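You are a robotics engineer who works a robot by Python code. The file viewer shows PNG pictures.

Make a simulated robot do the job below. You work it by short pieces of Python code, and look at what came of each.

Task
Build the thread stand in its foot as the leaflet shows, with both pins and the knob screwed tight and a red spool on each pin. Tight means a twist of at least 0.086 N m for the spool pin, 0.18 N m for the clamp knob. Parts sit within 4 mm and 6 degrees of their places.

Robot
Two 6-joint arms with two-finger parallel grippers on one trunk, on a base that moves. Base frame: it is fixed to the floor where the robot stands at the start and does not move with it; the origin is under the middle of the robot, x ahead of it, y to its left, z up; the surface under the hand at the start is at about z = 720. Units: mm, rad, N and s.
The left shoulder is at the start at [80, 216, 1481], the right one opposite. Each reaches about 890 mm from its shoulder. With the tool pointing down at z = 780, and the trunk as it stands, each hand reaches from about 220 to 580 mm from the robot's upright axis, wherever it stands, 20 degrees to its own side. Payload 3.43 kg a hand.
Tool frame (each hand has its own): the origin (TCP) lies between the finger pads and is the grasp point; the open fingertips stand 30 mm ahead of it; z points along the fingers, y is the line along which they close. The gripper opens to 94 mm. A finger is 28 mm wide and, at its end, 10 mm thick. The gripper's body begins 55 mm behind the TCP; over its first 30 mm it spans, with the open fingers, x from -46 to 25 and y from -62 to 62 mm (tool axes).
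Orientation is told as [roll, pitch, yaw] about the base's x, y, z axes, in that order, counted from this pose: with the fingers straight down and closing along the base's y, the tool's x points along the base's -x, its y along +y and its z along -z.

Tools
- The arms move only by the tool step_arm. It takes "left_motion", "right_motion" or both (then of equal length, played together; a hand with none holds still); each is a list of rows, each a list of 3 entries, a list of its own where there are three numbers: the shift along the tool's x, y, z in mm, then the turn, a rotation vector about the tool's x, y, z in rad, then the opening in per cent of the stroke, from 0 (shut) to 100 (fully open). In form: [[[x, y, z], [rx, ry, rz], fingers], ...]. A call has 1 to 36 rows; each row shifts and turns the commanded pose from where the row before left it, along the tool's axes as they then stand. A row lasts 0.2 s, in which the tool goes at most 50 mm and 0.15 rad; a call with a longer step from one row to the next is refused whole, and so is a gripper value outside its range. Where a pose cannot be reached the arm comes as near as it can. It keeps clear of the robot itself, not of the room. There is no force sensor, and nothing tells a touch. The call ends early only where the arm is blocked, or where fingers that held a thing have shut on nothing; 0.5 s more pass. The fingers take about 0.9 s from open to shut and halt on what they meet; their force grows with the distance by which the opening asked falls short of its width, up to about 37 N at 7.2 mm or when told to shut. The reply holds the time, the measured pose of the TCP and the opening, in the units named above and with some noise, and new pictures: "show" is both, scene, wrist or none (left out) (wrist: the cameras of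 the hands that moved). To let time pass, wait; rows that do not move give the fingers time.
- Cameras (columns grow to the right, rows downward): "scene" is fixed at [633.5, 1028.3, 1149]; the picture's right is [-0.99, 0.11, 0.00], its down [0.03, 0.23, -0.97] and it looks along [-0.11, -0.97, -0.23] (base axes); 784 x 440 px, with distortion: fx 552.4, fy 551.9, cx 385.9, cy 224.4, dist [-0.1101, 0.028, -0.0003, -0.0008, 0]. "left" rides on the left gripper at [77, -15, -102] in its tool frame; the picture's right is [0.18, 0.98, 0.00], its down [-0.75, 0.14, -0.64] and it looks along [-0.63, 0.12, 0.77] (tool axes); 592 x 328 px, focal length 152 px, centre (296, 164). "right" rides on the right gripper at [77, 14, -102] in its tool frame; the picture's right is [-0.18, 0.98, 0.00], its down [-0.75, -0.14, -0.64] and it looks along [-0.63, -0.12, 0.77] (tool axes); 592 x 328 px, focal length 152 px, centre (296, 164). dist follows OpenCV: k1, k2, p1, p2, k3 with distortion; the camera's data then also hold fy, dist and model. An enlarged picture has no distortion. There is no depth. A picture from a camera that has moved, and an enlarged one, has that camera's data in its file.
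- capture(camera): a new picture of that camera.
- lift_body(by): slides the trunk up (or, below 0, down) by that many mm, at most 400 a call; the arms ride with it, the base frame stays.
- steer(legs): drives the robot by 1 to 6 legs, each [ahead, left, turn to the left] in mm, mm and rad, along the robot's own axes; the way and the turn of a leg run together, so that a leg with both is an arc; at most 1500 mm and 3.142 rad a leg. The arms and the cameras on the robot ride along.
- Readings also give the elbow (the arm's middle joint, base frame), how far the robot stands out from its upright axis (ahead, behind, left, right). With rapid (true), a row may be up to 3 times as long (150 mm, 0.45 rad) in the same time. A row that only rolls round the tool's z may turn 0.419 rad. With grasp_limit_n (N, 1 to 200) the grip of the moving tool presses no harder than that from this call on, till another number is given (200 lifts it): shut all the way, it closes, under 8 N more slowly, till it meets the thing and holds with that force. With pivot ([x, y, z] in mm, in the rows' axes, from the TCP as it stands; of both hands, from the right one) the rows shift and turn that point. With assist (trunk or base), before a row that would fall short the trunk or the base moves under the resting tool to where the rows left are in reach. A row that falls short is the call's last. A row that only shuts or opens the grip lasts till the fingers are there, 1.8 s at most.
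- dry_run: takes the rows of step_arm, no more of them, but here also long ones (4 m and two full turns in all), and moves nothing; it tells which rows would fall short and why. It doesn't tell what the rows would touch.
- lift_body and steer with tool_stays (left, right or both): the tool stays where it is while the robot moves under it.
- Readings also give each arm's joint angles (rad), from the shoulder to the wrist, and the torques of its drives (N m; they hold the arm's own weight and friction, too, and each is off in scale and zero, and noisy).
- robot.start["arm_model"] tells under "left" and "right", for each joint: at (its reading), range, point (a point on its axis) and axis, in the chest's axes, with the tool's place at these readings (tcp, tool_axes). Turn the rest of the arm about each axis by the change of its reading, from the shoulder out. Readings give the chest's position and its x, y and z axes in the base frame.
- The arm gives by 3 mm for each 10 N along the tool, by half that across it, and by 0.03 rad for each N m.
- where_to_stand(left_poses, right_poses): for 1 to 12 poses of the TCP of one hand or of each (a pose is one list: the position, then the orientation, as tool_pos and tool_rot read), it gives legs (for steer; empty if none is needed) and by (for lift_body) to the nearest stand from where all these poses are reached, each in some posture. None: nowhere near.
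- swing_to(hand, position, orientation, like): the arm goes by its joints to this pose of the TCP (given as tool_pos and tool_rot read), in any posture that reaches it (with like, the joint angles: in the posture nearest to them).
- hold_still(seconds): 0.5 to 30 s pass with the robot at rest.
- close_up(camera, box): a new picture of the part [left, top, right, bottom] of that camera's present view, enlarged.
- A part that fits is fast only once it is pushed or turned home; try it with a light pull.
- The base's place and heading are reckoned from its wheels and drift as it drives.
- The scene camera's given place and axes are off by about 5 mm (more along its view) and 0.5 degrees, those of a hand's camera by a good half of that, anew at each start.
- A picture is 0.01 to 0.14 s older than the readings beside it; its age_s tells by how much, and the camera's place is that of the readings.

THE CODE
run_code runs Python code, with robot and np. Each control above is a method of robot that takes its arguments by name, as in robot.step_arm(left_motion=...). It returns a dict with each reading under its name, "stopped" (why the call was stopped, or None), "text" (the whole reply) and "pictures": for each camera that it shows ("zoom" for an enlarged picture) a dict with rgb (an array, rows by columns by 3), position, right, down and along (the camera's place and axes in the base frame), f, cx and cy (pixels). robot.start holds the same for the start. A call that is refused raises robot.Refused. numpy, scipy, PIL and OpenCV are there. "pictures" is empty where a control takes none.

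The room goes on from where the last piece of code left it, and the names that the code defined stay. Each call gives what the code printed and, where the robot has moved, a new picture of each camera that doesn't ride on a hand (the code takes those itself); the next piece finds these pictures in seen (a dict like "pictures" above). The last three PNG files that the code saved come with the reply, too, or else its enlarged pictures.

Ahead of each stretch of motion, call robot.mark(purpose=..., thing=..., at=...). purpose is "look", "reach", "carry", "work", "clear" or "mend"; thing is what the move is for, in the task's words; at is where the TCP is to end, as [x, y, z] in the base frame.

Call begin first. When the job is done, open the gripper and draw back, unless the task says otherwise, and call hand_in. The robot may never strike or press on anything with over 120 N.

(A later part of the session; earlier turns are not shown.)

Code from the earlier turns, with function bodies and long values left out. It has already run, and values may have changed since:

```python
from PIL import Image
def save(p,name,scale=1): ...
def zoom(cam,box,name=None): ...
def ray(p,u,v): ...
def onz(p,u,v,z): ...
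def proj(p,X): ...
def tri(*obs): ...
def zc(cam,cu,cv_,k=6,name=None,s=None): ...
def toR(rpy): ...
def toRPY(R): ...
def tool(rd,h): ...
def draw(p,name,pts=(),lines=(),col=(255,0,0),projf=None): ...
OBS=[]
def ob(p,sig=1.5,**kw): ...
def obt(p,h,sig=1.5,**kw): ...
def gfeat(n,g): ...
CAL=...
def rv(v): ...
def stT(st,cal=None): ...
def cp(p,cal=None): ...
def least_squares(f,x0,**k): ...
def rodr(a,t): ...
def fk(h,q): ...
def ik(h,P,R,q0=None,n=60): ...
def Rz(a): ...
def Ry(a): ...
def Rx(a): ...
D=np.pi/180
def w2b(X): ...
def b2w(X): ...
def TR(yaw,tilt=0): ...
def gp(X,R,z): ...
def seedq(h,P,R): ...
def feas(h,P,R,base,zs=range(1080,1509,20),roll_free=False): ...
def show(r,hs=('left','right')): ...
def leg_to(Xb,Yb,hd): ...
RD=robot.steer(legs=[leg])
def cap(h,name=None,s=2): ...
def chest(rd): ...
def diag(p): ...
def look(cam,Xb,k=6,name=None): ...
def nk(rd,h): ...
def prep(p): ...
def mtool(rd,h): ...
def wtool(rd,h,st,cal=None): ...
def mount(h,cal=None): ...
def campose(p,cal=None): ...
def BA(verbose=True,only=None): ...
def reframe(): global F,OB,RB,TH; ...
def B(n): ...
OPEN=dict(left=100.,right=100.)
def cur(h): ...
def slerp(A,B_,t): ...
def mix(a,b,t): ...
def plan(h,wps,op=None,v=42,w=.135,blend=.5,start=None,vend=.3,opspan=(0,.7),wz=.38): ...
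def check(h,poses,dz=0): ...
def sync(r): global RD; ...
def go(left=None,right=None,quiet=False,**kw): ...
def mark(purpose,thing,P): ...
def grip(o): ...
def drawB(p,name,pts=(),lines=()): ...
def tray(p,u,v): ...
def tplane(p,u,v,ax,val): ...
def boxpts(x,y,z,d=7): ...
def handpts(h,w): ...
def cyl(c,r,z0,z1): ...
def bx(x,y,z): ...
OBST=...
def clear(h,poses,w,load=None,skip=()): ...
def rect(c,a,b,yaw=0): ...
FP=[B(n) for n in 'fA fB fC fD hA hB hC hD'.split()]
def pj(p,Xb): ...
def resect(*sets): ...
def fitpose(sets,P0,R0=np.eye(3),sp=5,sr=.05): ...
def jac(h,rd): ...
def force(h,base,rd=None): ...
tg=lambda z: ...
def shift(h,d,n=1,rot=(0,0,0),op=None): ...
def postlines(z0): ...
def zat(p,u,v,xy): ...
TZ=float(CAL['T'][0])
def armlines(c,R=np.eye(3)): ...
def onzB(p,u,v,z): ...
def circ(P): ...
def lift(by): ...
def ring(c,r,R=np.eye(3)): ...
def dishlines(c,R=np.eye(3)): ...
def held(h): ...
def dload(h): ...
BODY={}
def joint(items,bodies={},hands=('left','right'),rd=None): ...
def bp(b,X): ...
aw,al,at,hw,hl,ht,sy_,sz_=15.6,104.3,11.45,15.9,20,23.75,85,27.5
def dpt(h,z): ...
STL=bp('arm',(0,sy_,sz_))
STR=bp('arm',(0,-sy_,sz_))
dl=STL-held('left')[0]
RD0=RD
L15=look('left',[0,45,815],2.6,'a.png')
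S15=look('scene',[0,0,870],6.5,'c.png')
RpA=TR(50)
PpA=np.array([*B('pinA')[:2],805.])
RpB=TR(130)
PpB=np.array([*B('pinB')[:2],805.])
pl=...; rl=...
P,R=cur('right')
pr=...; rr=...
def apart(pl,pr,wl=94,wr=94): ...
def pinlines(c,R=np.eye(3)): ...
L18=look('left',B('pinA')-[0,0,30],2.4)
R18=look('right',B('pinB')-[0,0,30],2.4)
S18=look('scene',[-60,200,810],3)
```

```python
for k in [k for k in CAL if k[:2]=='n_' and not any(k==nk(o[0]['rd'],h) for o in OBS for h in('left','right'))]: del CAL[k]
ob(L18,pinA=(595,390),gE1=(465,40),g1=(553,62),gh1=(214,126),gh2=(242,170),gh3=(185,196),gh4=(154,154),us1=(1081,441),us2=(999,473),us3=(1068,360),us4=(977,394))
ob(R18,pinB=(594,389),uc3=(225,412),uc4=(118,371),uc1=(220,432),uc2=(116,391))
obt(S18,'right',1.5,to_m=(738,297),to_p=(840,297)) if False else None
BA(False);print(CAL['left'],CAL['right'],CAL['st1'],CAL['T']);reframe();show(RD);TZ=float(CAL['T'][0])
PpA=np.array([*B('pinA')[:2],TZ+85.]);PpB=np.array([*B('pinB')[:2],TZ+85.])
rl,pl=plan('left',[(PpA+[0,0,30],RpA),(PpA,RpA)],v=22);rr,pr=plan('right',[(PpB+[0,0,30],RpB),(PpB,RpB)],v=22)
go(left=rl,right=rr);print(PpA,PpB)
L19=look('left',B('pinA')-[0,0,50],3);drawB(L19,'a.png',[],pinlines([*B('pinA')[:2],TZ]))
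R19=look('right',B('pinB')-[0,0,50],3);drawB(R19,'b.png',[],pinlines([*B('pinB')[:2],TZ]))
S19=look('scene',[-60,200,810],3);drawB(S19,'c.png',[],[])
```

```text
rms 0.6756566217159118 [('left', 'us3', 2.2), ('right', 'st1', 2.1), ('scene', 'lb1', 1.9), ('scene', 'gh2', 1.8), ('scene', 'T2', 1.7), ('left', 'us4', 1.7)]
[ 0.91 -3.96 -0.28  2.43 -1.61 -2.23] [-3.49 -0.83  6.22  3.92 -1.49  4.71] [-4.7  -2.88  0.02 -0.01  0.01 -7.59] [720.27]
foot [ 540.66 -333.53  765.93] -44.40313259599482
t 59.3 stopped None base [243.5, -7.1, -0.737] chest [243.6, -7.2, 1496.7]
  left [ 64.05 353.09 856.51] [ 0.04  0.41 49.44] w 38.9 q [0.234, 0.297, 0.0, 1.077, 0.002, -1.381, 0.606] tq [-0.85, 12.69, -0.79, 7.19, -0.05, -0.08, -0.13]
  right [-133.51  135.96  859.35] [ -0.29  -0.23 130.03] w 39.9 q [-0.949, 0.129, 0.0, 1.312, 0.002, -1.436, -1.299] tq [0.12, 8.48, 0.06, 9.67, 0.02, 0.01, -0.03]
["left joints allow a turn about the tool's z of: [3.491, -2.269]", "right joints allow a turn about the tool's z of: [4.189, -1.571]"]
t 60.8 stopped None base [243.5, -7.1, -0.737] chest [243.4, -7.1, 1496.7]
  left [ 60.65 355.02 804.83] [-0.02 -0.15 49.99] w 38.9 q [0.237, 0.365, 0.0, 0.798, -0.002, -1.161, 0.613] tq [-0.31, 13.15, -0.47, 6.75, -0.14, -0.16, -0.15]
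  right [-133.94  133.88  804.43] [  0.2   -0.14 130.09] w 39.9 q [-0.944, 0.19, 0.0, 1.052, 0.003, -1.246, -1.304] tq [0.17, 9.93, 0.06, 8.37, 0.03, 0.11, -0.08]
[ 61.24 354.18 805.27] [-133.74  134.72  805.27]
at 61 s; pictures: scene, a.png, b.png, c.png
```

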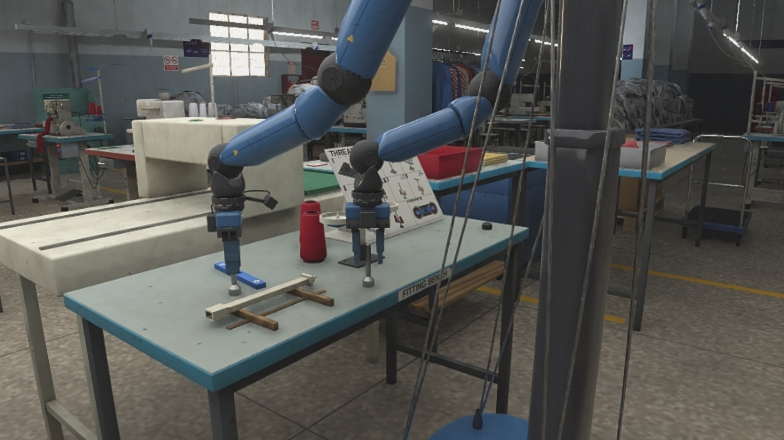

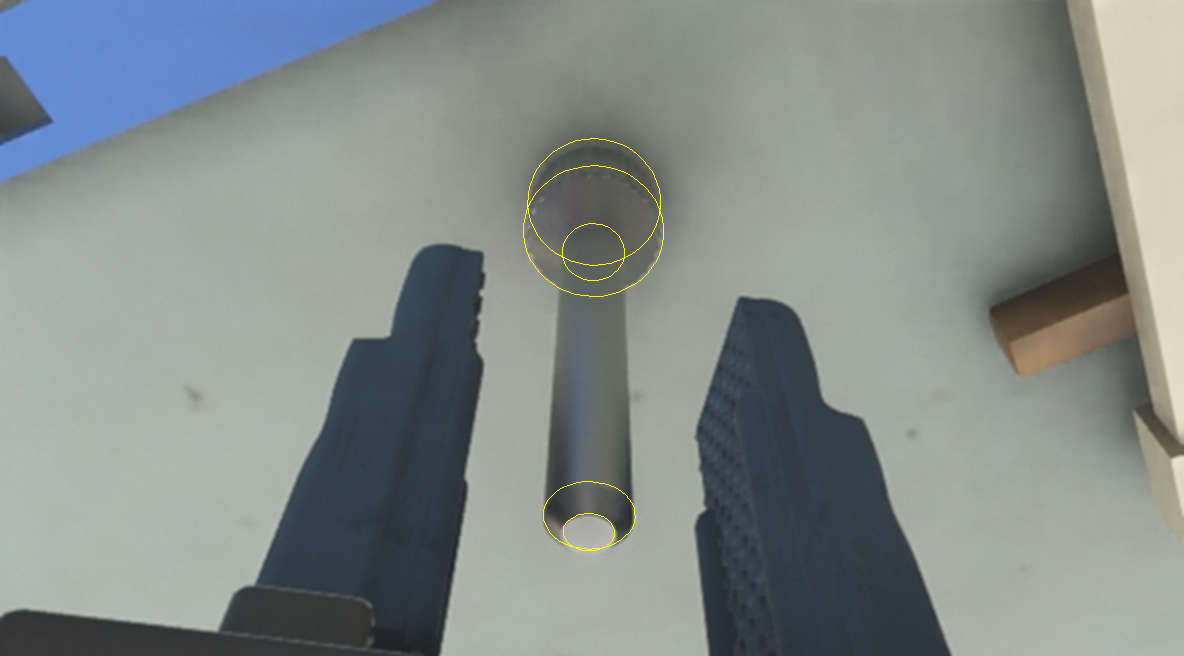

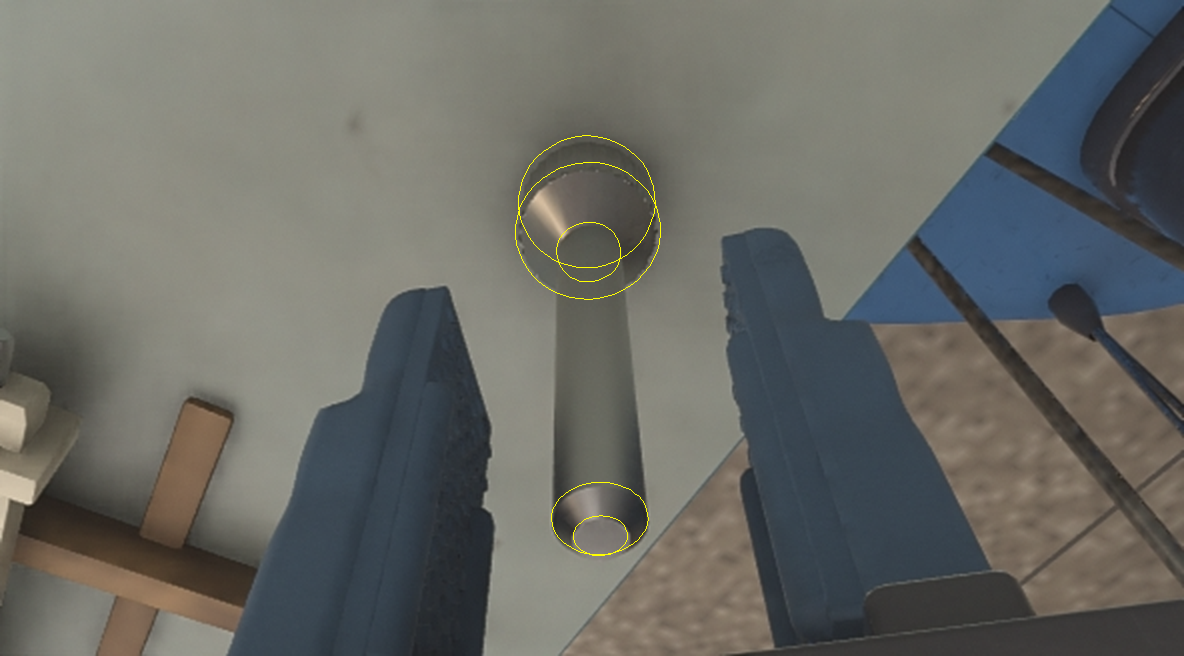

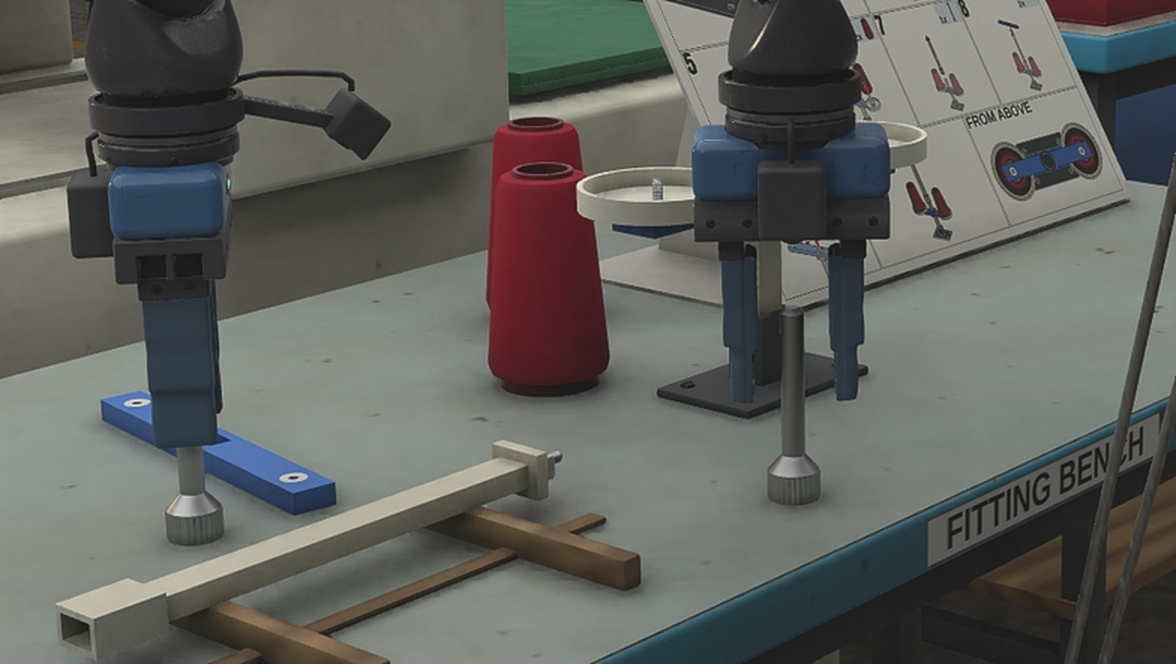

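```python
tl=tplane(L19,588,534,2,-14.8);tr=tplane(R19,600,537,2,-15.1);print(tl,tr)
go(left=[[[tl[0],tl[1],0],[0,0,0],25]]+grip(0),right=[[[tr[0],tr[1],0],[0,0,0],25]]+grip(0),grasp_limit_n=22)
L20=look('left',B('pinA')-[0,0,50],3,'a.png')
R20=look('right',B('pinB')-[0,0,50],3,'b.png')
S20=look('scene',[-60,200,810],3,'c.png')
```

```text
[ -0.18  -1.05 -14.8 ] [ -0.89  -0.74 -15.1 ]
["left joints allow a turn about the tool's z of: [3.491, -2.269]", "right joints allow a turn about the tool's z of: [4.189, -1.571]"]
t 63.1 stopped None base [243.5, -7.1, -0.737] chest [243.6, -7.2, 1496.7]
  left [ 61.35 353.78 804.36] [ 0.07 -0.07 50.1 ] w 11.3 q [0.234, 0.372, 0.0, 0.785, -0.002, -1.159, 0.616] tq [-0.07, 15.02, -0.65, 6.63, -0.07, 0.01, -0.07]
  right [-133.13  134.45  805.06] [ -0.12  -0.03 130.08] w 11.1 q [-0.946, 0.192, 0.0, 1.051, 0.0, -1.241, -1.3] tq [0.67, 9.96, 0.12, 8.61, 0.09, 0.03, -0.13]
at 63 s; pictures: scene, a.png, b.png, c.png
```

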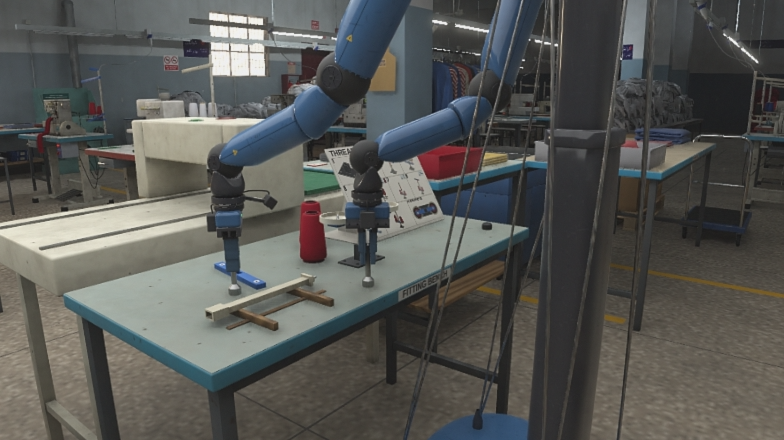

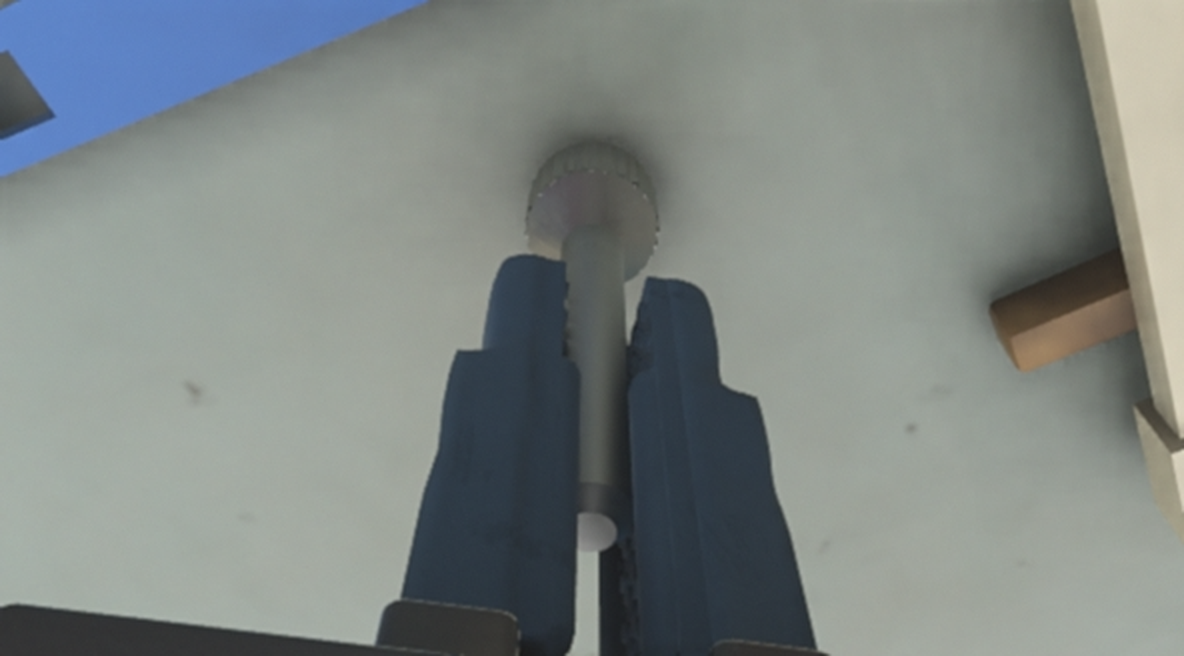

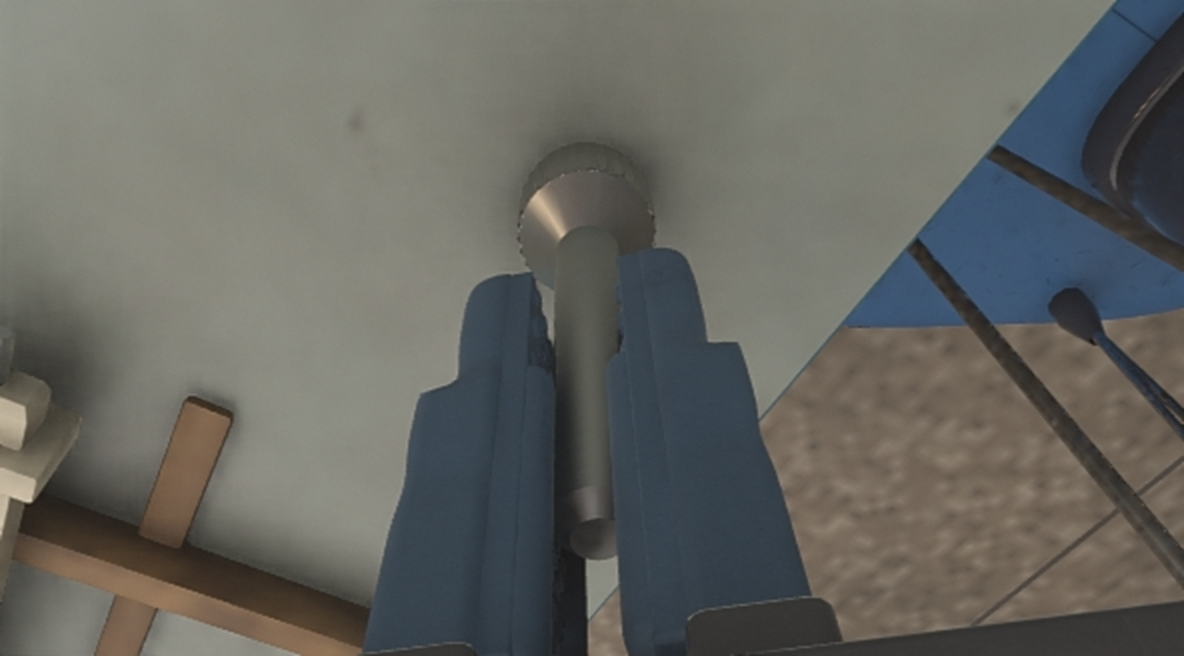

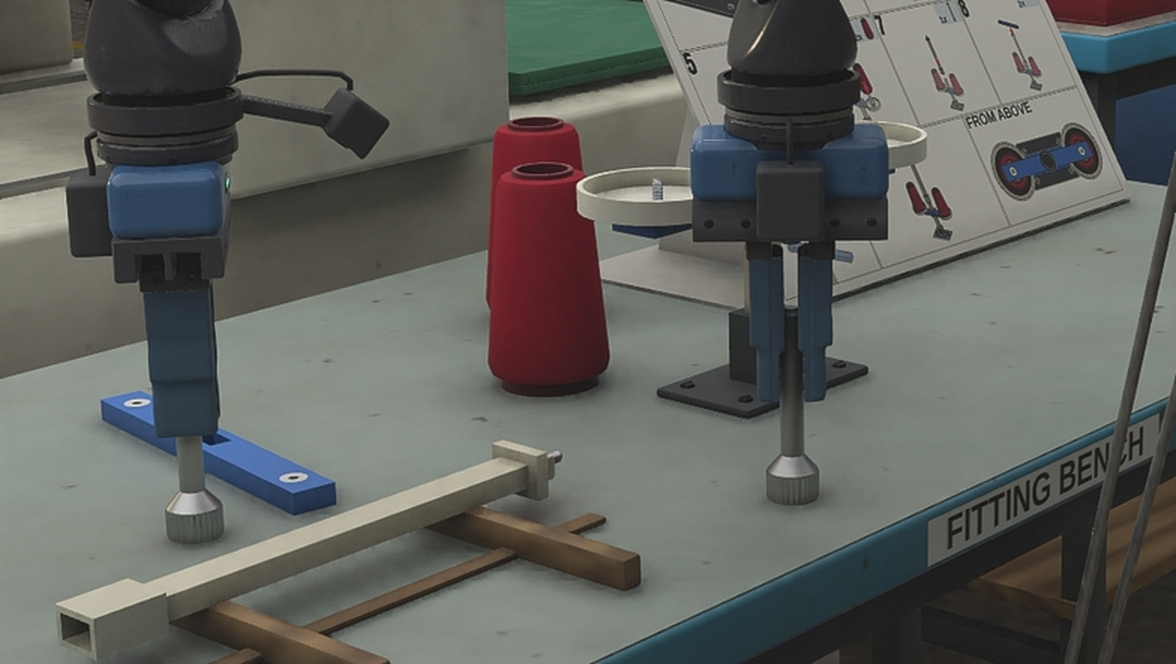

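```python
del OBST['pinA'],OBST['pinB']
pload=np.array([x for z,r in((85,14),(71,14),(50,6)) for x in ring([0,0,z],r)])
P,R=cur('right');Rs=TR(178);Ph=STR+[0,0,85+5]
rr,pr=plan('right',[(P+[0,-10,110],TR(135)),([-110,-70,985],TR(165)),(Ph+[0,0,25],Rs),(Ph,Rs)],blend=[(.7,.5),(.5,.5),(.5,.6)]);check('right',pr);clear('right',pr,12,pload)
mark('carry','spool pin',Ph)
go(right=rr)
P,R=cur('right');pb=P+R@[0,0,85];print(pb,STR)
R21=look('right',[0,-50,850],1.7);drawB(R21,'a.png',FP+[STR,STL],pinlines(pb)[:2]+dishlines(STR-[0,0,16])[:1]+armlines(*BODY['arm'])[2:])
S21=look('scene',[0,-10,880],6.5);drawB(S21,'b.png',[STR,STL],pinlines(pb)[:3])
R22=look('right',pb,5,'c.png')
```

```text
right 12 rows; margins [0.92 1.   0.57 2.86 0.16 0.19] err 0.0 q end [-0.27  0.04  1.7   0.   -1.74 -2.82]
clearance {'table': (5.1, 0), 'post': (55.2, 11), 'collar': (63.2, 11), 'arm': (21.8, 11), 'hub': (50.9, 11), 'studR': (11.1, 11), 'dishL': (55.0, 0), 'dishR': (8.1, 11)}
["right joints allow a turn about the tool's z of: [5.76, -0.175]"]
t 66.0 stopped None base [243.5, -7.1, -0.737] chest [243.1, -7.0, 1496.7]
  right [ -2.43 -82.7  946.98] [  0.45   0.03 177.69] w 11.0 q [-0.274, 0.038, 0.0, 1.7, -0.009, -1.74, -2.806] tq [0.0, 7.52, 0.13, 10.23, 0.02, 0.07, -0.03]
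[ -2.41 -83.37 861.98] [ -1.15 -83.96 858.85]
at 66 s; pictures: scene, a.png, b.png, c.png
```

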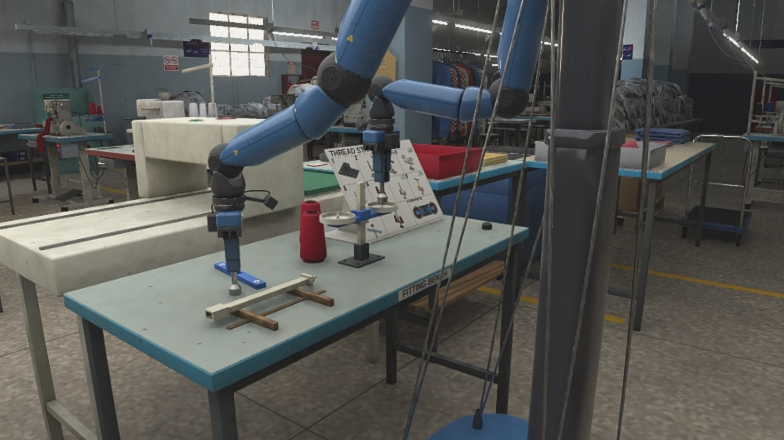

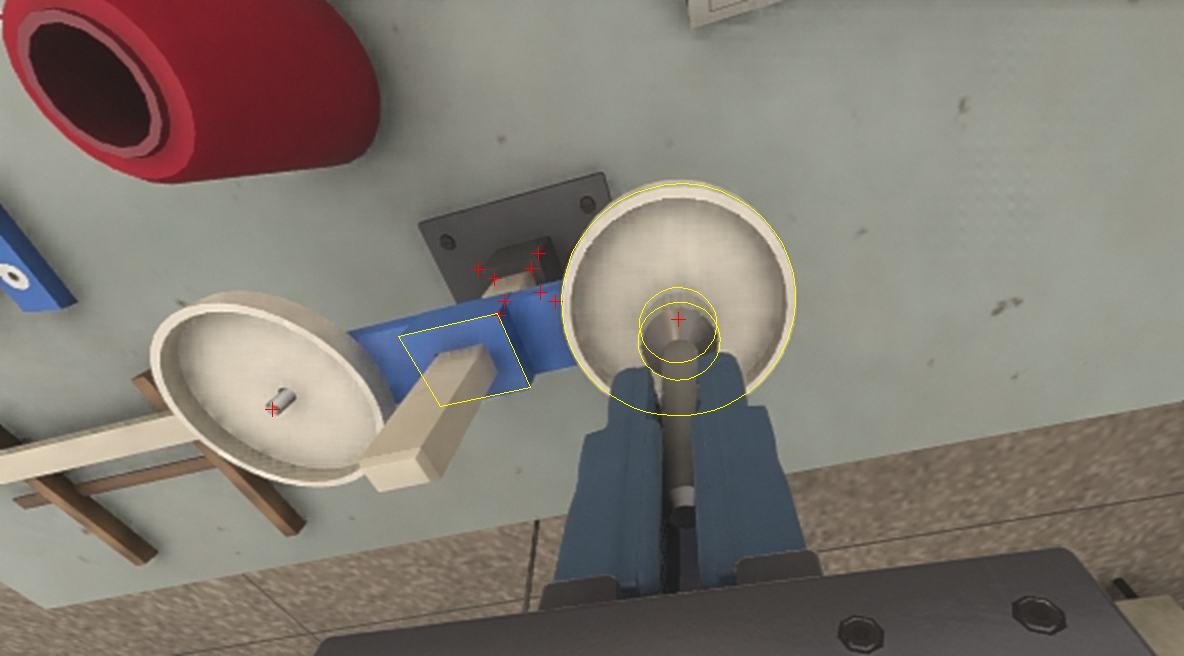

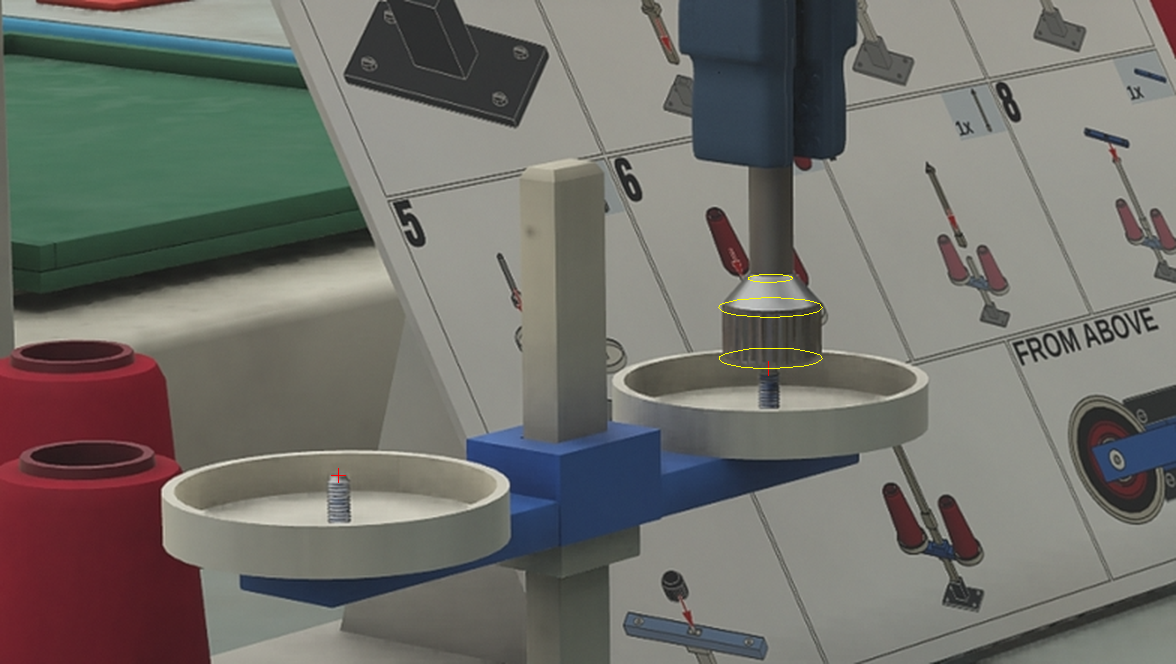

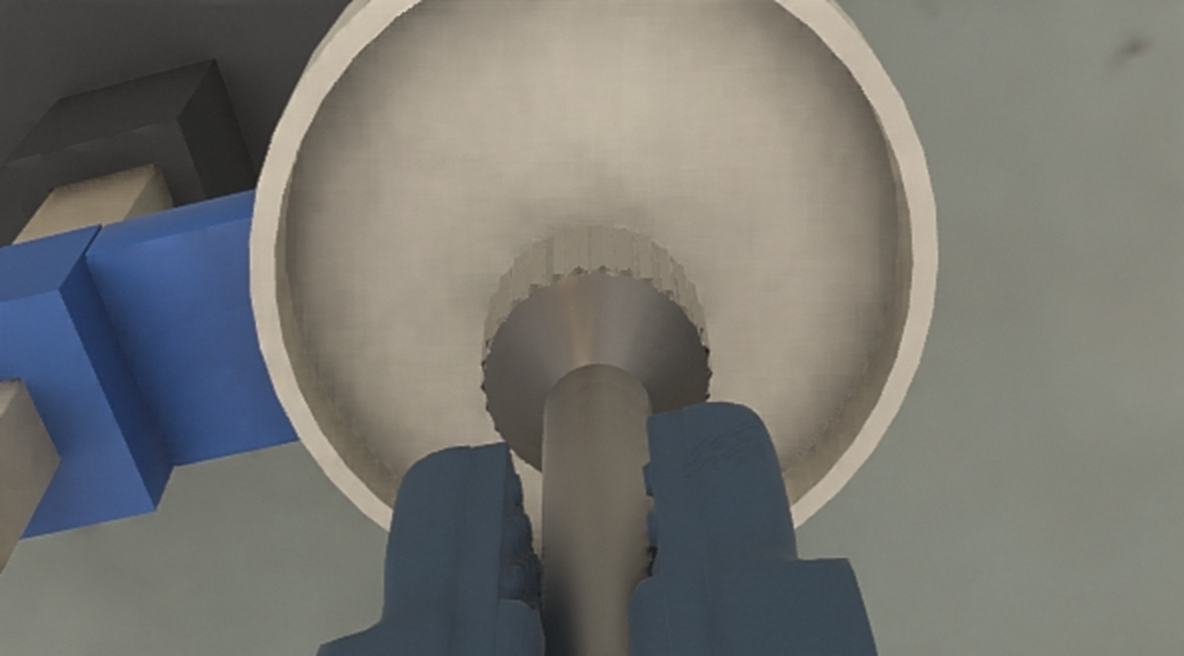

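```python
joint([(R21,None,'sC',447,243,2),(R21,None,'sD',588,205,2),(R21,None,'spA',89,85,3),(R21,None,'gE1',12,277),(R21,'arm',(0,sy_,sz_),273,407),(R22,'arm',(hw,-hl,ht),60,291),(R22,'arm',(-hw,-hl,ht),156,512),(R22,'arm',(hw,-hl,0),101,226),(R22,None,'fD',178,119),(R22,None,(12.3,-16.3,726.2),215,58),
 (S21,'right',(0,0,85),772,358),(S21,'right',((0,0,0),(0,0,85)),770.5,200),(S21,'arm',(0,sy_,sz_),338,477),(S21,'arm',((0,-sy_,0),(0,-sy_,20)),769,390)],dict(arm=(*BODY['arm'],.3,3)),hands=('right',))
STL=bp('arm',(0,sy_,sz_));STR=bp('arm',(0,-sy_,sz_))
P,R=cur('right');pb=P+R@[0,0,85];print(pb,STR,toRPY(R)/D)
d=STR-pb;RD0=RD
mark('work','spool pin',STR+[0,0,72])
go(right=shift('right',[d[0],d[1],-.7])+shift('right',[0,0,d[2]+.7-3],3));print(force('right',RD0))
def pinz(h,st,name='a.png',zs=(846,850,854,858)):
    p=look('scene',st+[0,0,12],14);drawB(p,name,[st],[ring([st[0],st[1],z+14],13.6)[16:40:23] for z in zs][:0]);return p
S22=pinz('right',STR)
```

```text
res [-0.3  0.1 -0.2  0.2  1.8  1.4  0.4 -0.5 -0.9  2.2 -0.6  0.5  0.  -0.5  0.1 -0.6 -0.5 -1.1  0.4 -0.1 -0.8  0.4 -0.7  0.2 -0.2 -0.4]
right [-0.14 -0.49 -0.26 -2.72 -0.59  1.24]
arm [ -0.08   0.8  831.17] [-0.07 -0.47 -0.73]
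[ -1.97 -83.94 861.72] [ -1.39 -84.16 858.77] [  0.53   0.17 177.76]
["right joints allow a turn about the tool's z of: [5.76, -0.175]"]
t 67.0 stopped None base [243.5, -7.1, -0.737] chest [243.6, -7.3, 1496.7]
  right [ -1.38 -83.51 941.87] [  0.44   0.02 177.65] w 11.0 q [-0.272, 0.04, 0.0, 1.686, -0.007, -1.726, -2.805] tq [0.01, 8.37, 0.05, 10.32, -0.01, 0.12, -0.03]
[ 1.29  0.34  0.55 -0.08  0.19 -0.  ]
at 67 s; pictures: scene, a.png
```

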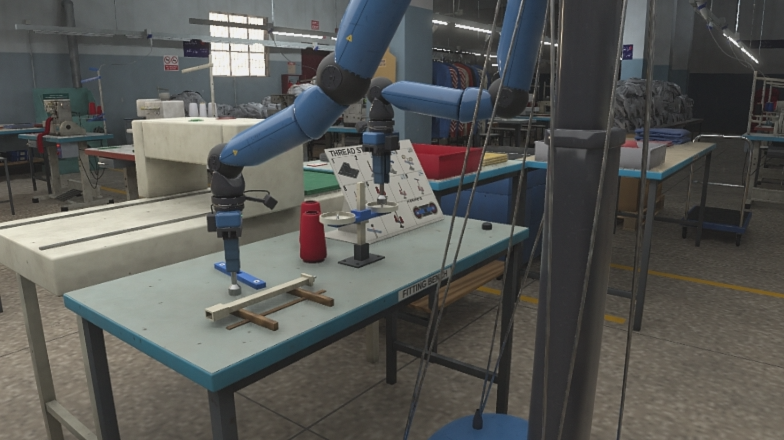

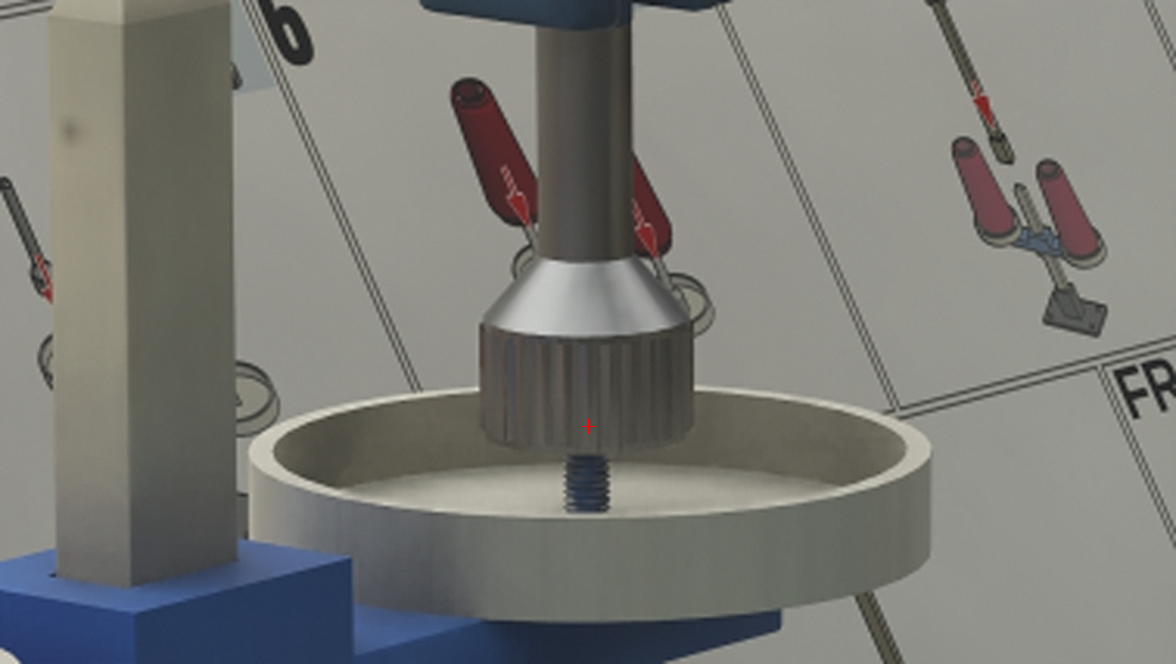

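```python
go(right=shift('right',[0,0,-5],2));print(force('right',RD0))
S23=pinz('right',STR)
```

```text
["right joints allow a turn about the tool's z of: [5.76, -0.175]"]
t 67.7 stopped None base [243.5, -7.1, -0.737] chest [243.6, -7.3, 1496.7]
  right [ -2.08 -83.93 936.23] [  0.42   0.01 177.67] w 11.0 q [-0.272, 0.038, 0.0, 1.669, -0.007, -1.71, -2.806] tq [0.28, 7.69, -0.03, 10.31, 0.01, 0.1, -0.12]
[ 0.42 -0.71  0.18  0.12  0.05  0.09]
at 68 s; pictures: scene, a.png
```

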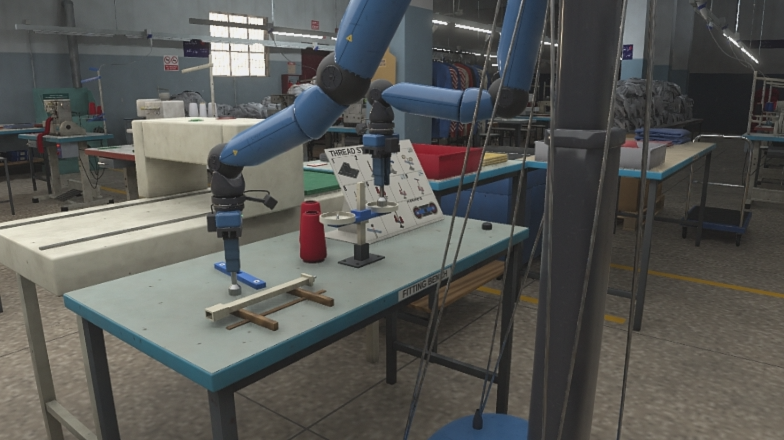

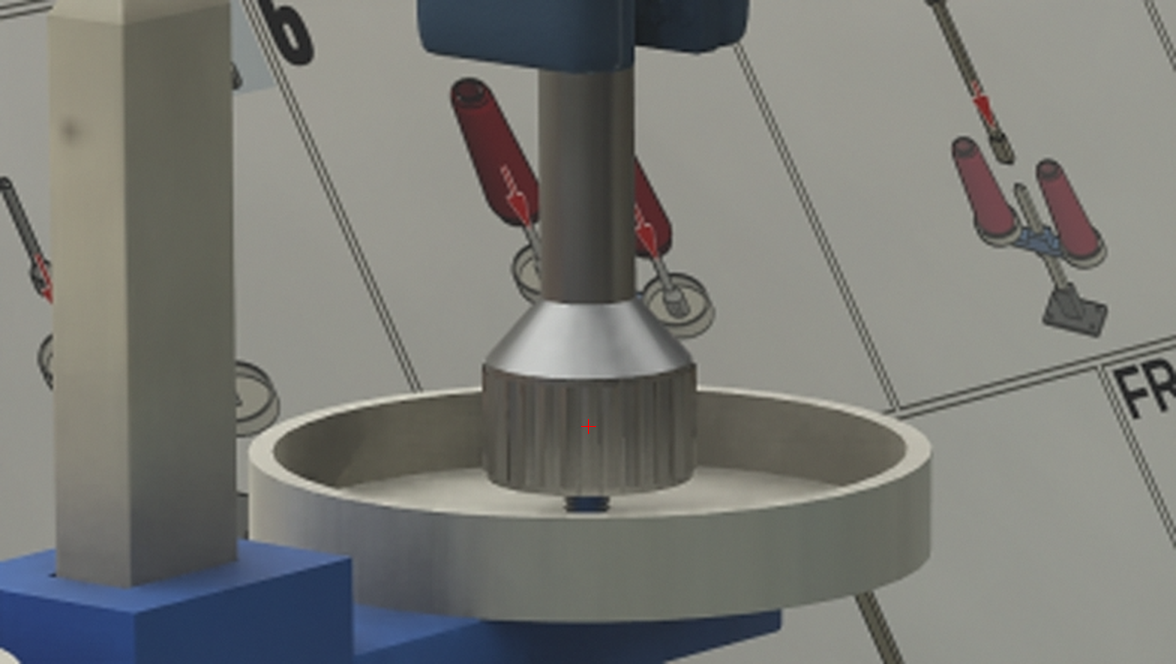

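```python
go(right=shift('right',[0,0,-5.5],2));print(force('right',RD0))
S24=pinz('right',STR)
```

```text
["right joints allow a turn about the tool's z of: [5.76, -0.175]"]
t 68.6 stopped None base [243.5, -7.1, -0.737] chest [244.0, -8.1, 1496.0]
  right [ -2.14 -83.97 933.91] [  0.09   0.16 177.71] w 11.0 q [-0.271, 0.037, 0.0, 1.663, -0.003, -1.696, -2.806] tq [-0.07, 7.16, -0.05, 7.42, 0.09, 0.17, -0.08]
[ 4.74  1.55 -7.52 -0.21  0.82  0.05]
at 69 s; pictures: scene, a.png
```

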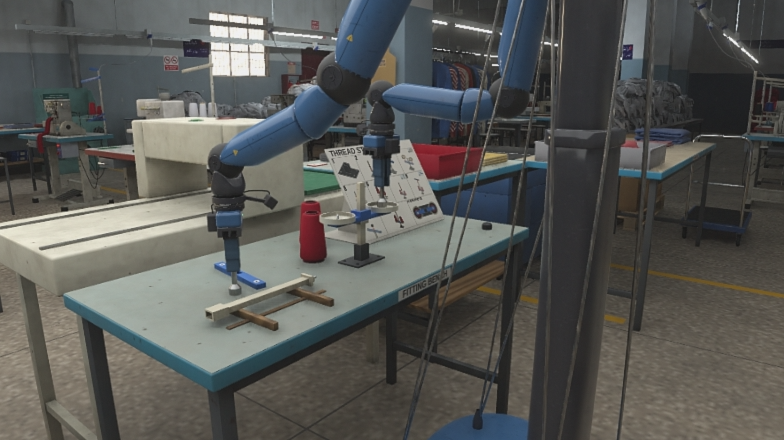

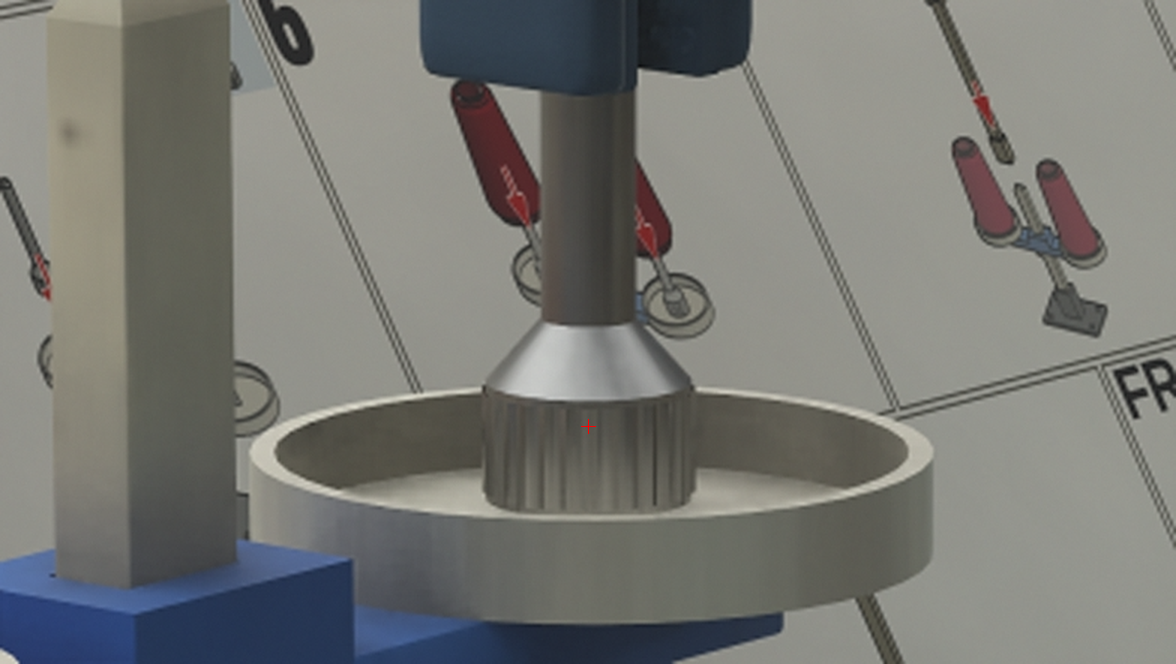

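```python
def roll(h,a,dz=0,op=None,w=.4):
    n=max(1,int(np.ceil(abs(a)/w+.9))) if abs(a)>w else 1;k=np.ones(n)
    if n>2: k[0]=k[-1]=.55
    k/=k.sum();return [[[0,0,round(dz*x,3)],[0,0,round(a*x,5)],OPEN[h] if op is None else op] for x in k]
K0=look('right',cur('right')[0]-[0,0,75],6)
try: go(right=roll('right',5.6,.5))
except robot.Refused as e: print(e);go(right=roll('right',5.6))
print(force('right',RD0))
S25=pinz('right',STR);K1=look('right',cur('right')[0]-[0,0,75],6)
def pair(ps,name,box=(330,130,860,530)):
    ims=[Image.fromarray(p['rgb']).resize((int(p['rgb'].shape[1]*p['s']),int(p['rgb'].shape[0]*p['s'])),Image.LANCZOS).crop(box) for p in ps]
    o=Image.new('RGB',(ims[0].width*len(ims),ims[0].height))
    for i,m in enumerate(ims): o.paste(m,(i*m.width,0))
    o.save(name)
pair([K0,K1],'b.png')
```

```text
["right joints allow a turn about the tool's z of: [0.175, -5.76]"]
t 72.0 stopped None base [243.5, -7.1, -0.737] chest [244.5, -8.3, 1495.9]
  right [ -1.62 -84.7  933.59] [  -0.06   -0.27 -142.83] w 11.0 q [-0.269, 0.042, 0.0, 1.655, -0.002, -1.7, 2.786] tq [-0.88, 6.65, -0.2, 8.71, 0.01, 0.08, -0.06]
[ 0.9   2.14 -4.27 -0.39  0.17  0.03]
at 72 s; pictures: scene, a.png, b.png
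```

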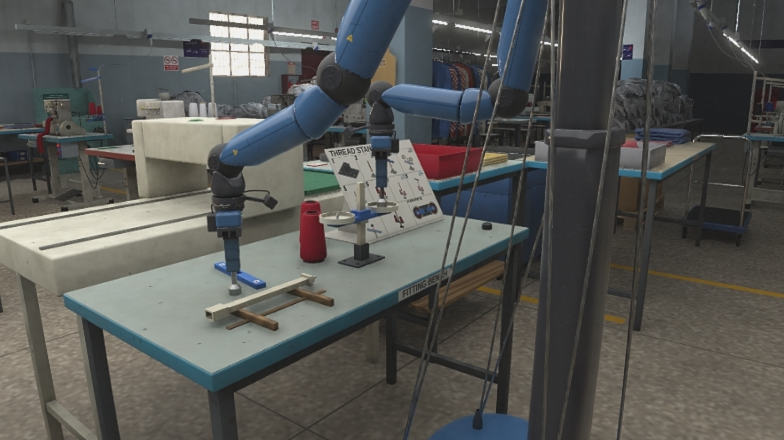

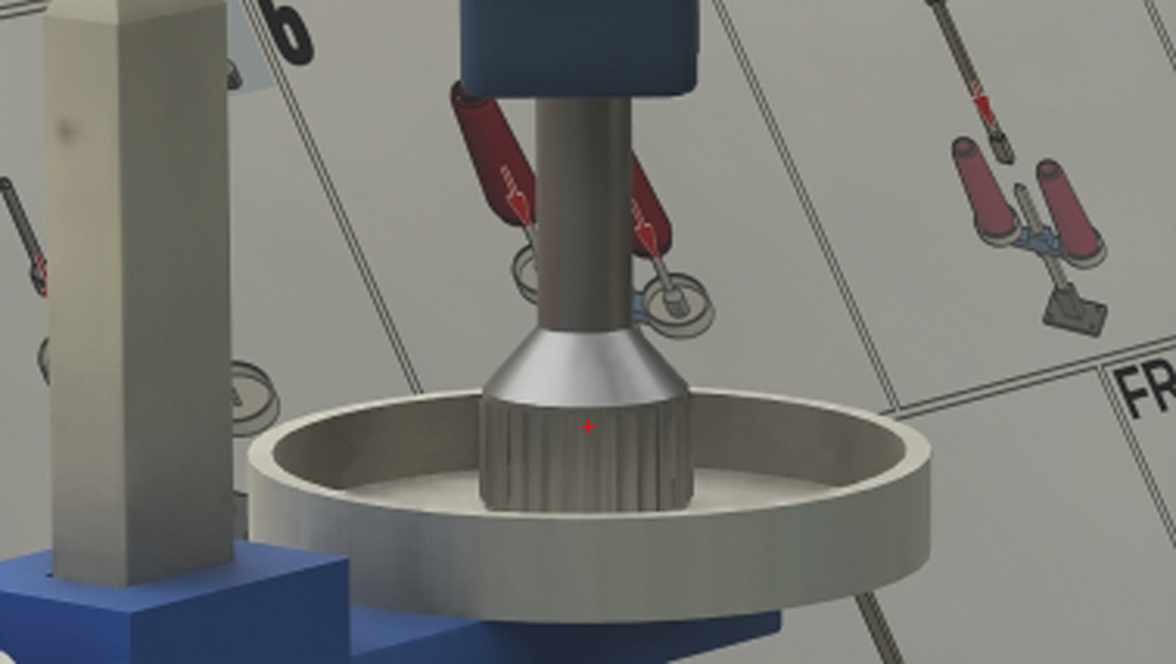

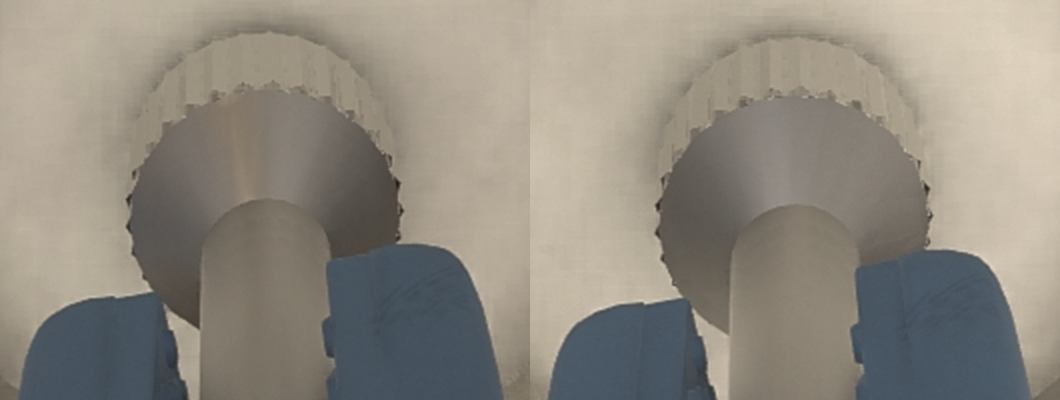

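```python
def stroke(h,a=None,o=26,dz=None,**kw):
    s=1 if h=='right' else -1;q=s*RD[h+'_joint angles'][6];back=-2.87-q;a=a or 5.72
    return go(**{h:grip(o)+roll(h,back,op=o)+grip(0)+roll(h,a,a/2/np.pi if dz is None else dz,op=0)},**kw)
stroke('right');print(force('right',RD0))
S26=pinz('right',STR);K2=look('right',cur('right')[0]-[0,0,75],6);pair([K1,K2],'b.png')
```

```text
["right joints allow a turn about the tool's z of: [0.0, -5.76]"]
t 81.1 stopped None base [243.5, -7.1, -0.737] chest [244.3, -8.1, 1495.9]
  right [ -1.65 -83.69 931.2 ] [  -0.08   -0.31 -146.92] w 10.7 q [-0.267, 0.04, 0.0, 1.649, 0.0, -1.695, 2.854] tq [-0.03, 7.05, 0.1, 8.91, 0.19, 0.22, -0.05]
[ 1.92  0.78 -4.12  0.03  0.28  0.02]
at 81 s; pictures: scene, a.png, b.png
```

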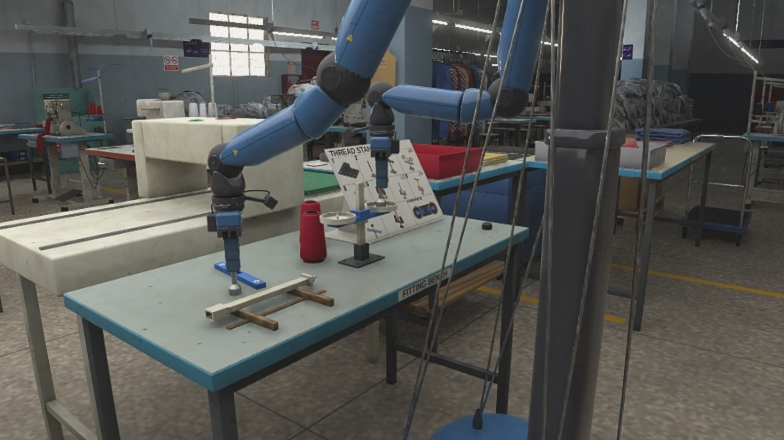

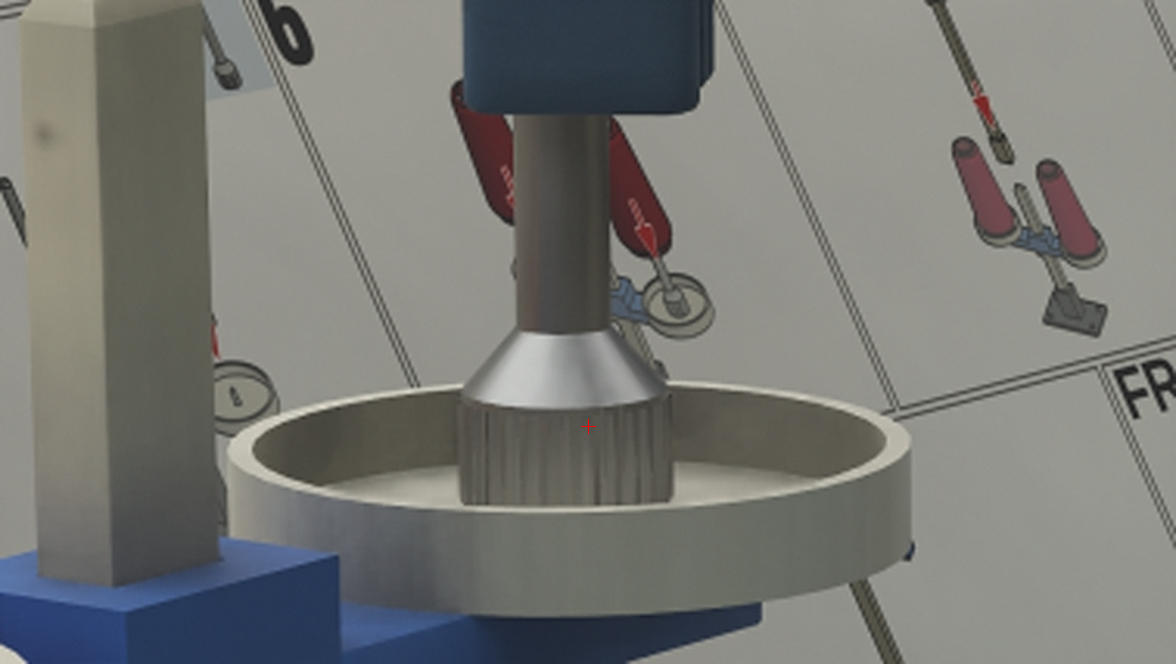

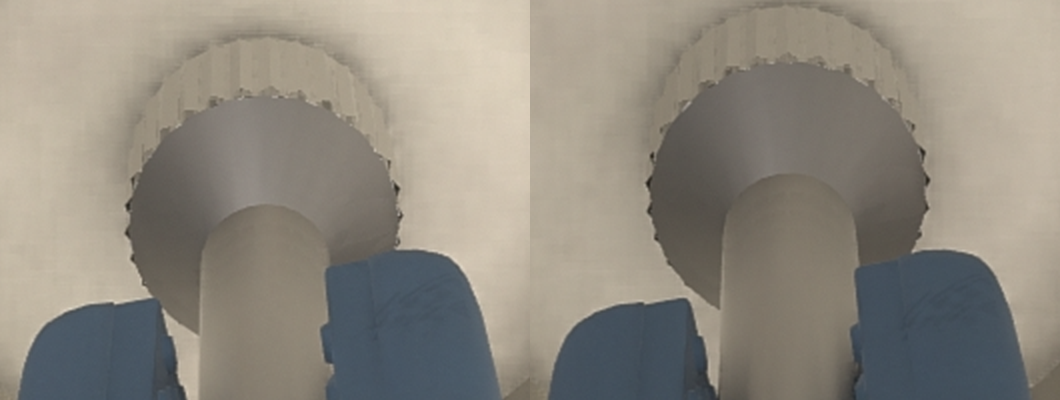

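```python
def unwind(h,o=26,to=-2.87):
    s=1 if h=='right' else -1;q=s*RD[h+'_joint angles'][6]
    return go(**{h:grip(o)+roll(h,to-q,op=o)})
def tlook(h,X,k,name=None,lines=(),pts=()):
    P,R=cur(h);p=look(h,P+R@np.array(X,float),k)
    if name: drawB(p,name,[P+R@np.array(x,float) for x in pts],[[P+R@np.array(x) for x in l] for l in lines])
    return p
unwind('right')
zb=cur('right')[0][2]-847.8
T1=tlook('right',[0,0,25],3,'b.png',[ring([0,0,zb-z],r) for z,r in((0,13.5),(14,13.5),(99.5,3.3))])
S27=pinz('right',STR)
```

```text
["right joints allow a turn about the tool's z of: [5.76, 0.0]"]
t 85.2 stopped None base [243.5, -7.1, -0.737] chest [243.9, -7.6, 1496.2]
  right [ -2.17 -84.45 930.17] [   0.39    0.07 -178.56] w 24.7 q [-0.272, 0.037, 0.0, 1.651, -0.007, -1.689, -2.871] tq [0.37, 7.81, 0.0, 9.5, 0.02, 0.13, -0.04]
at 85 s; pictures: scene, b.png, a.png
```

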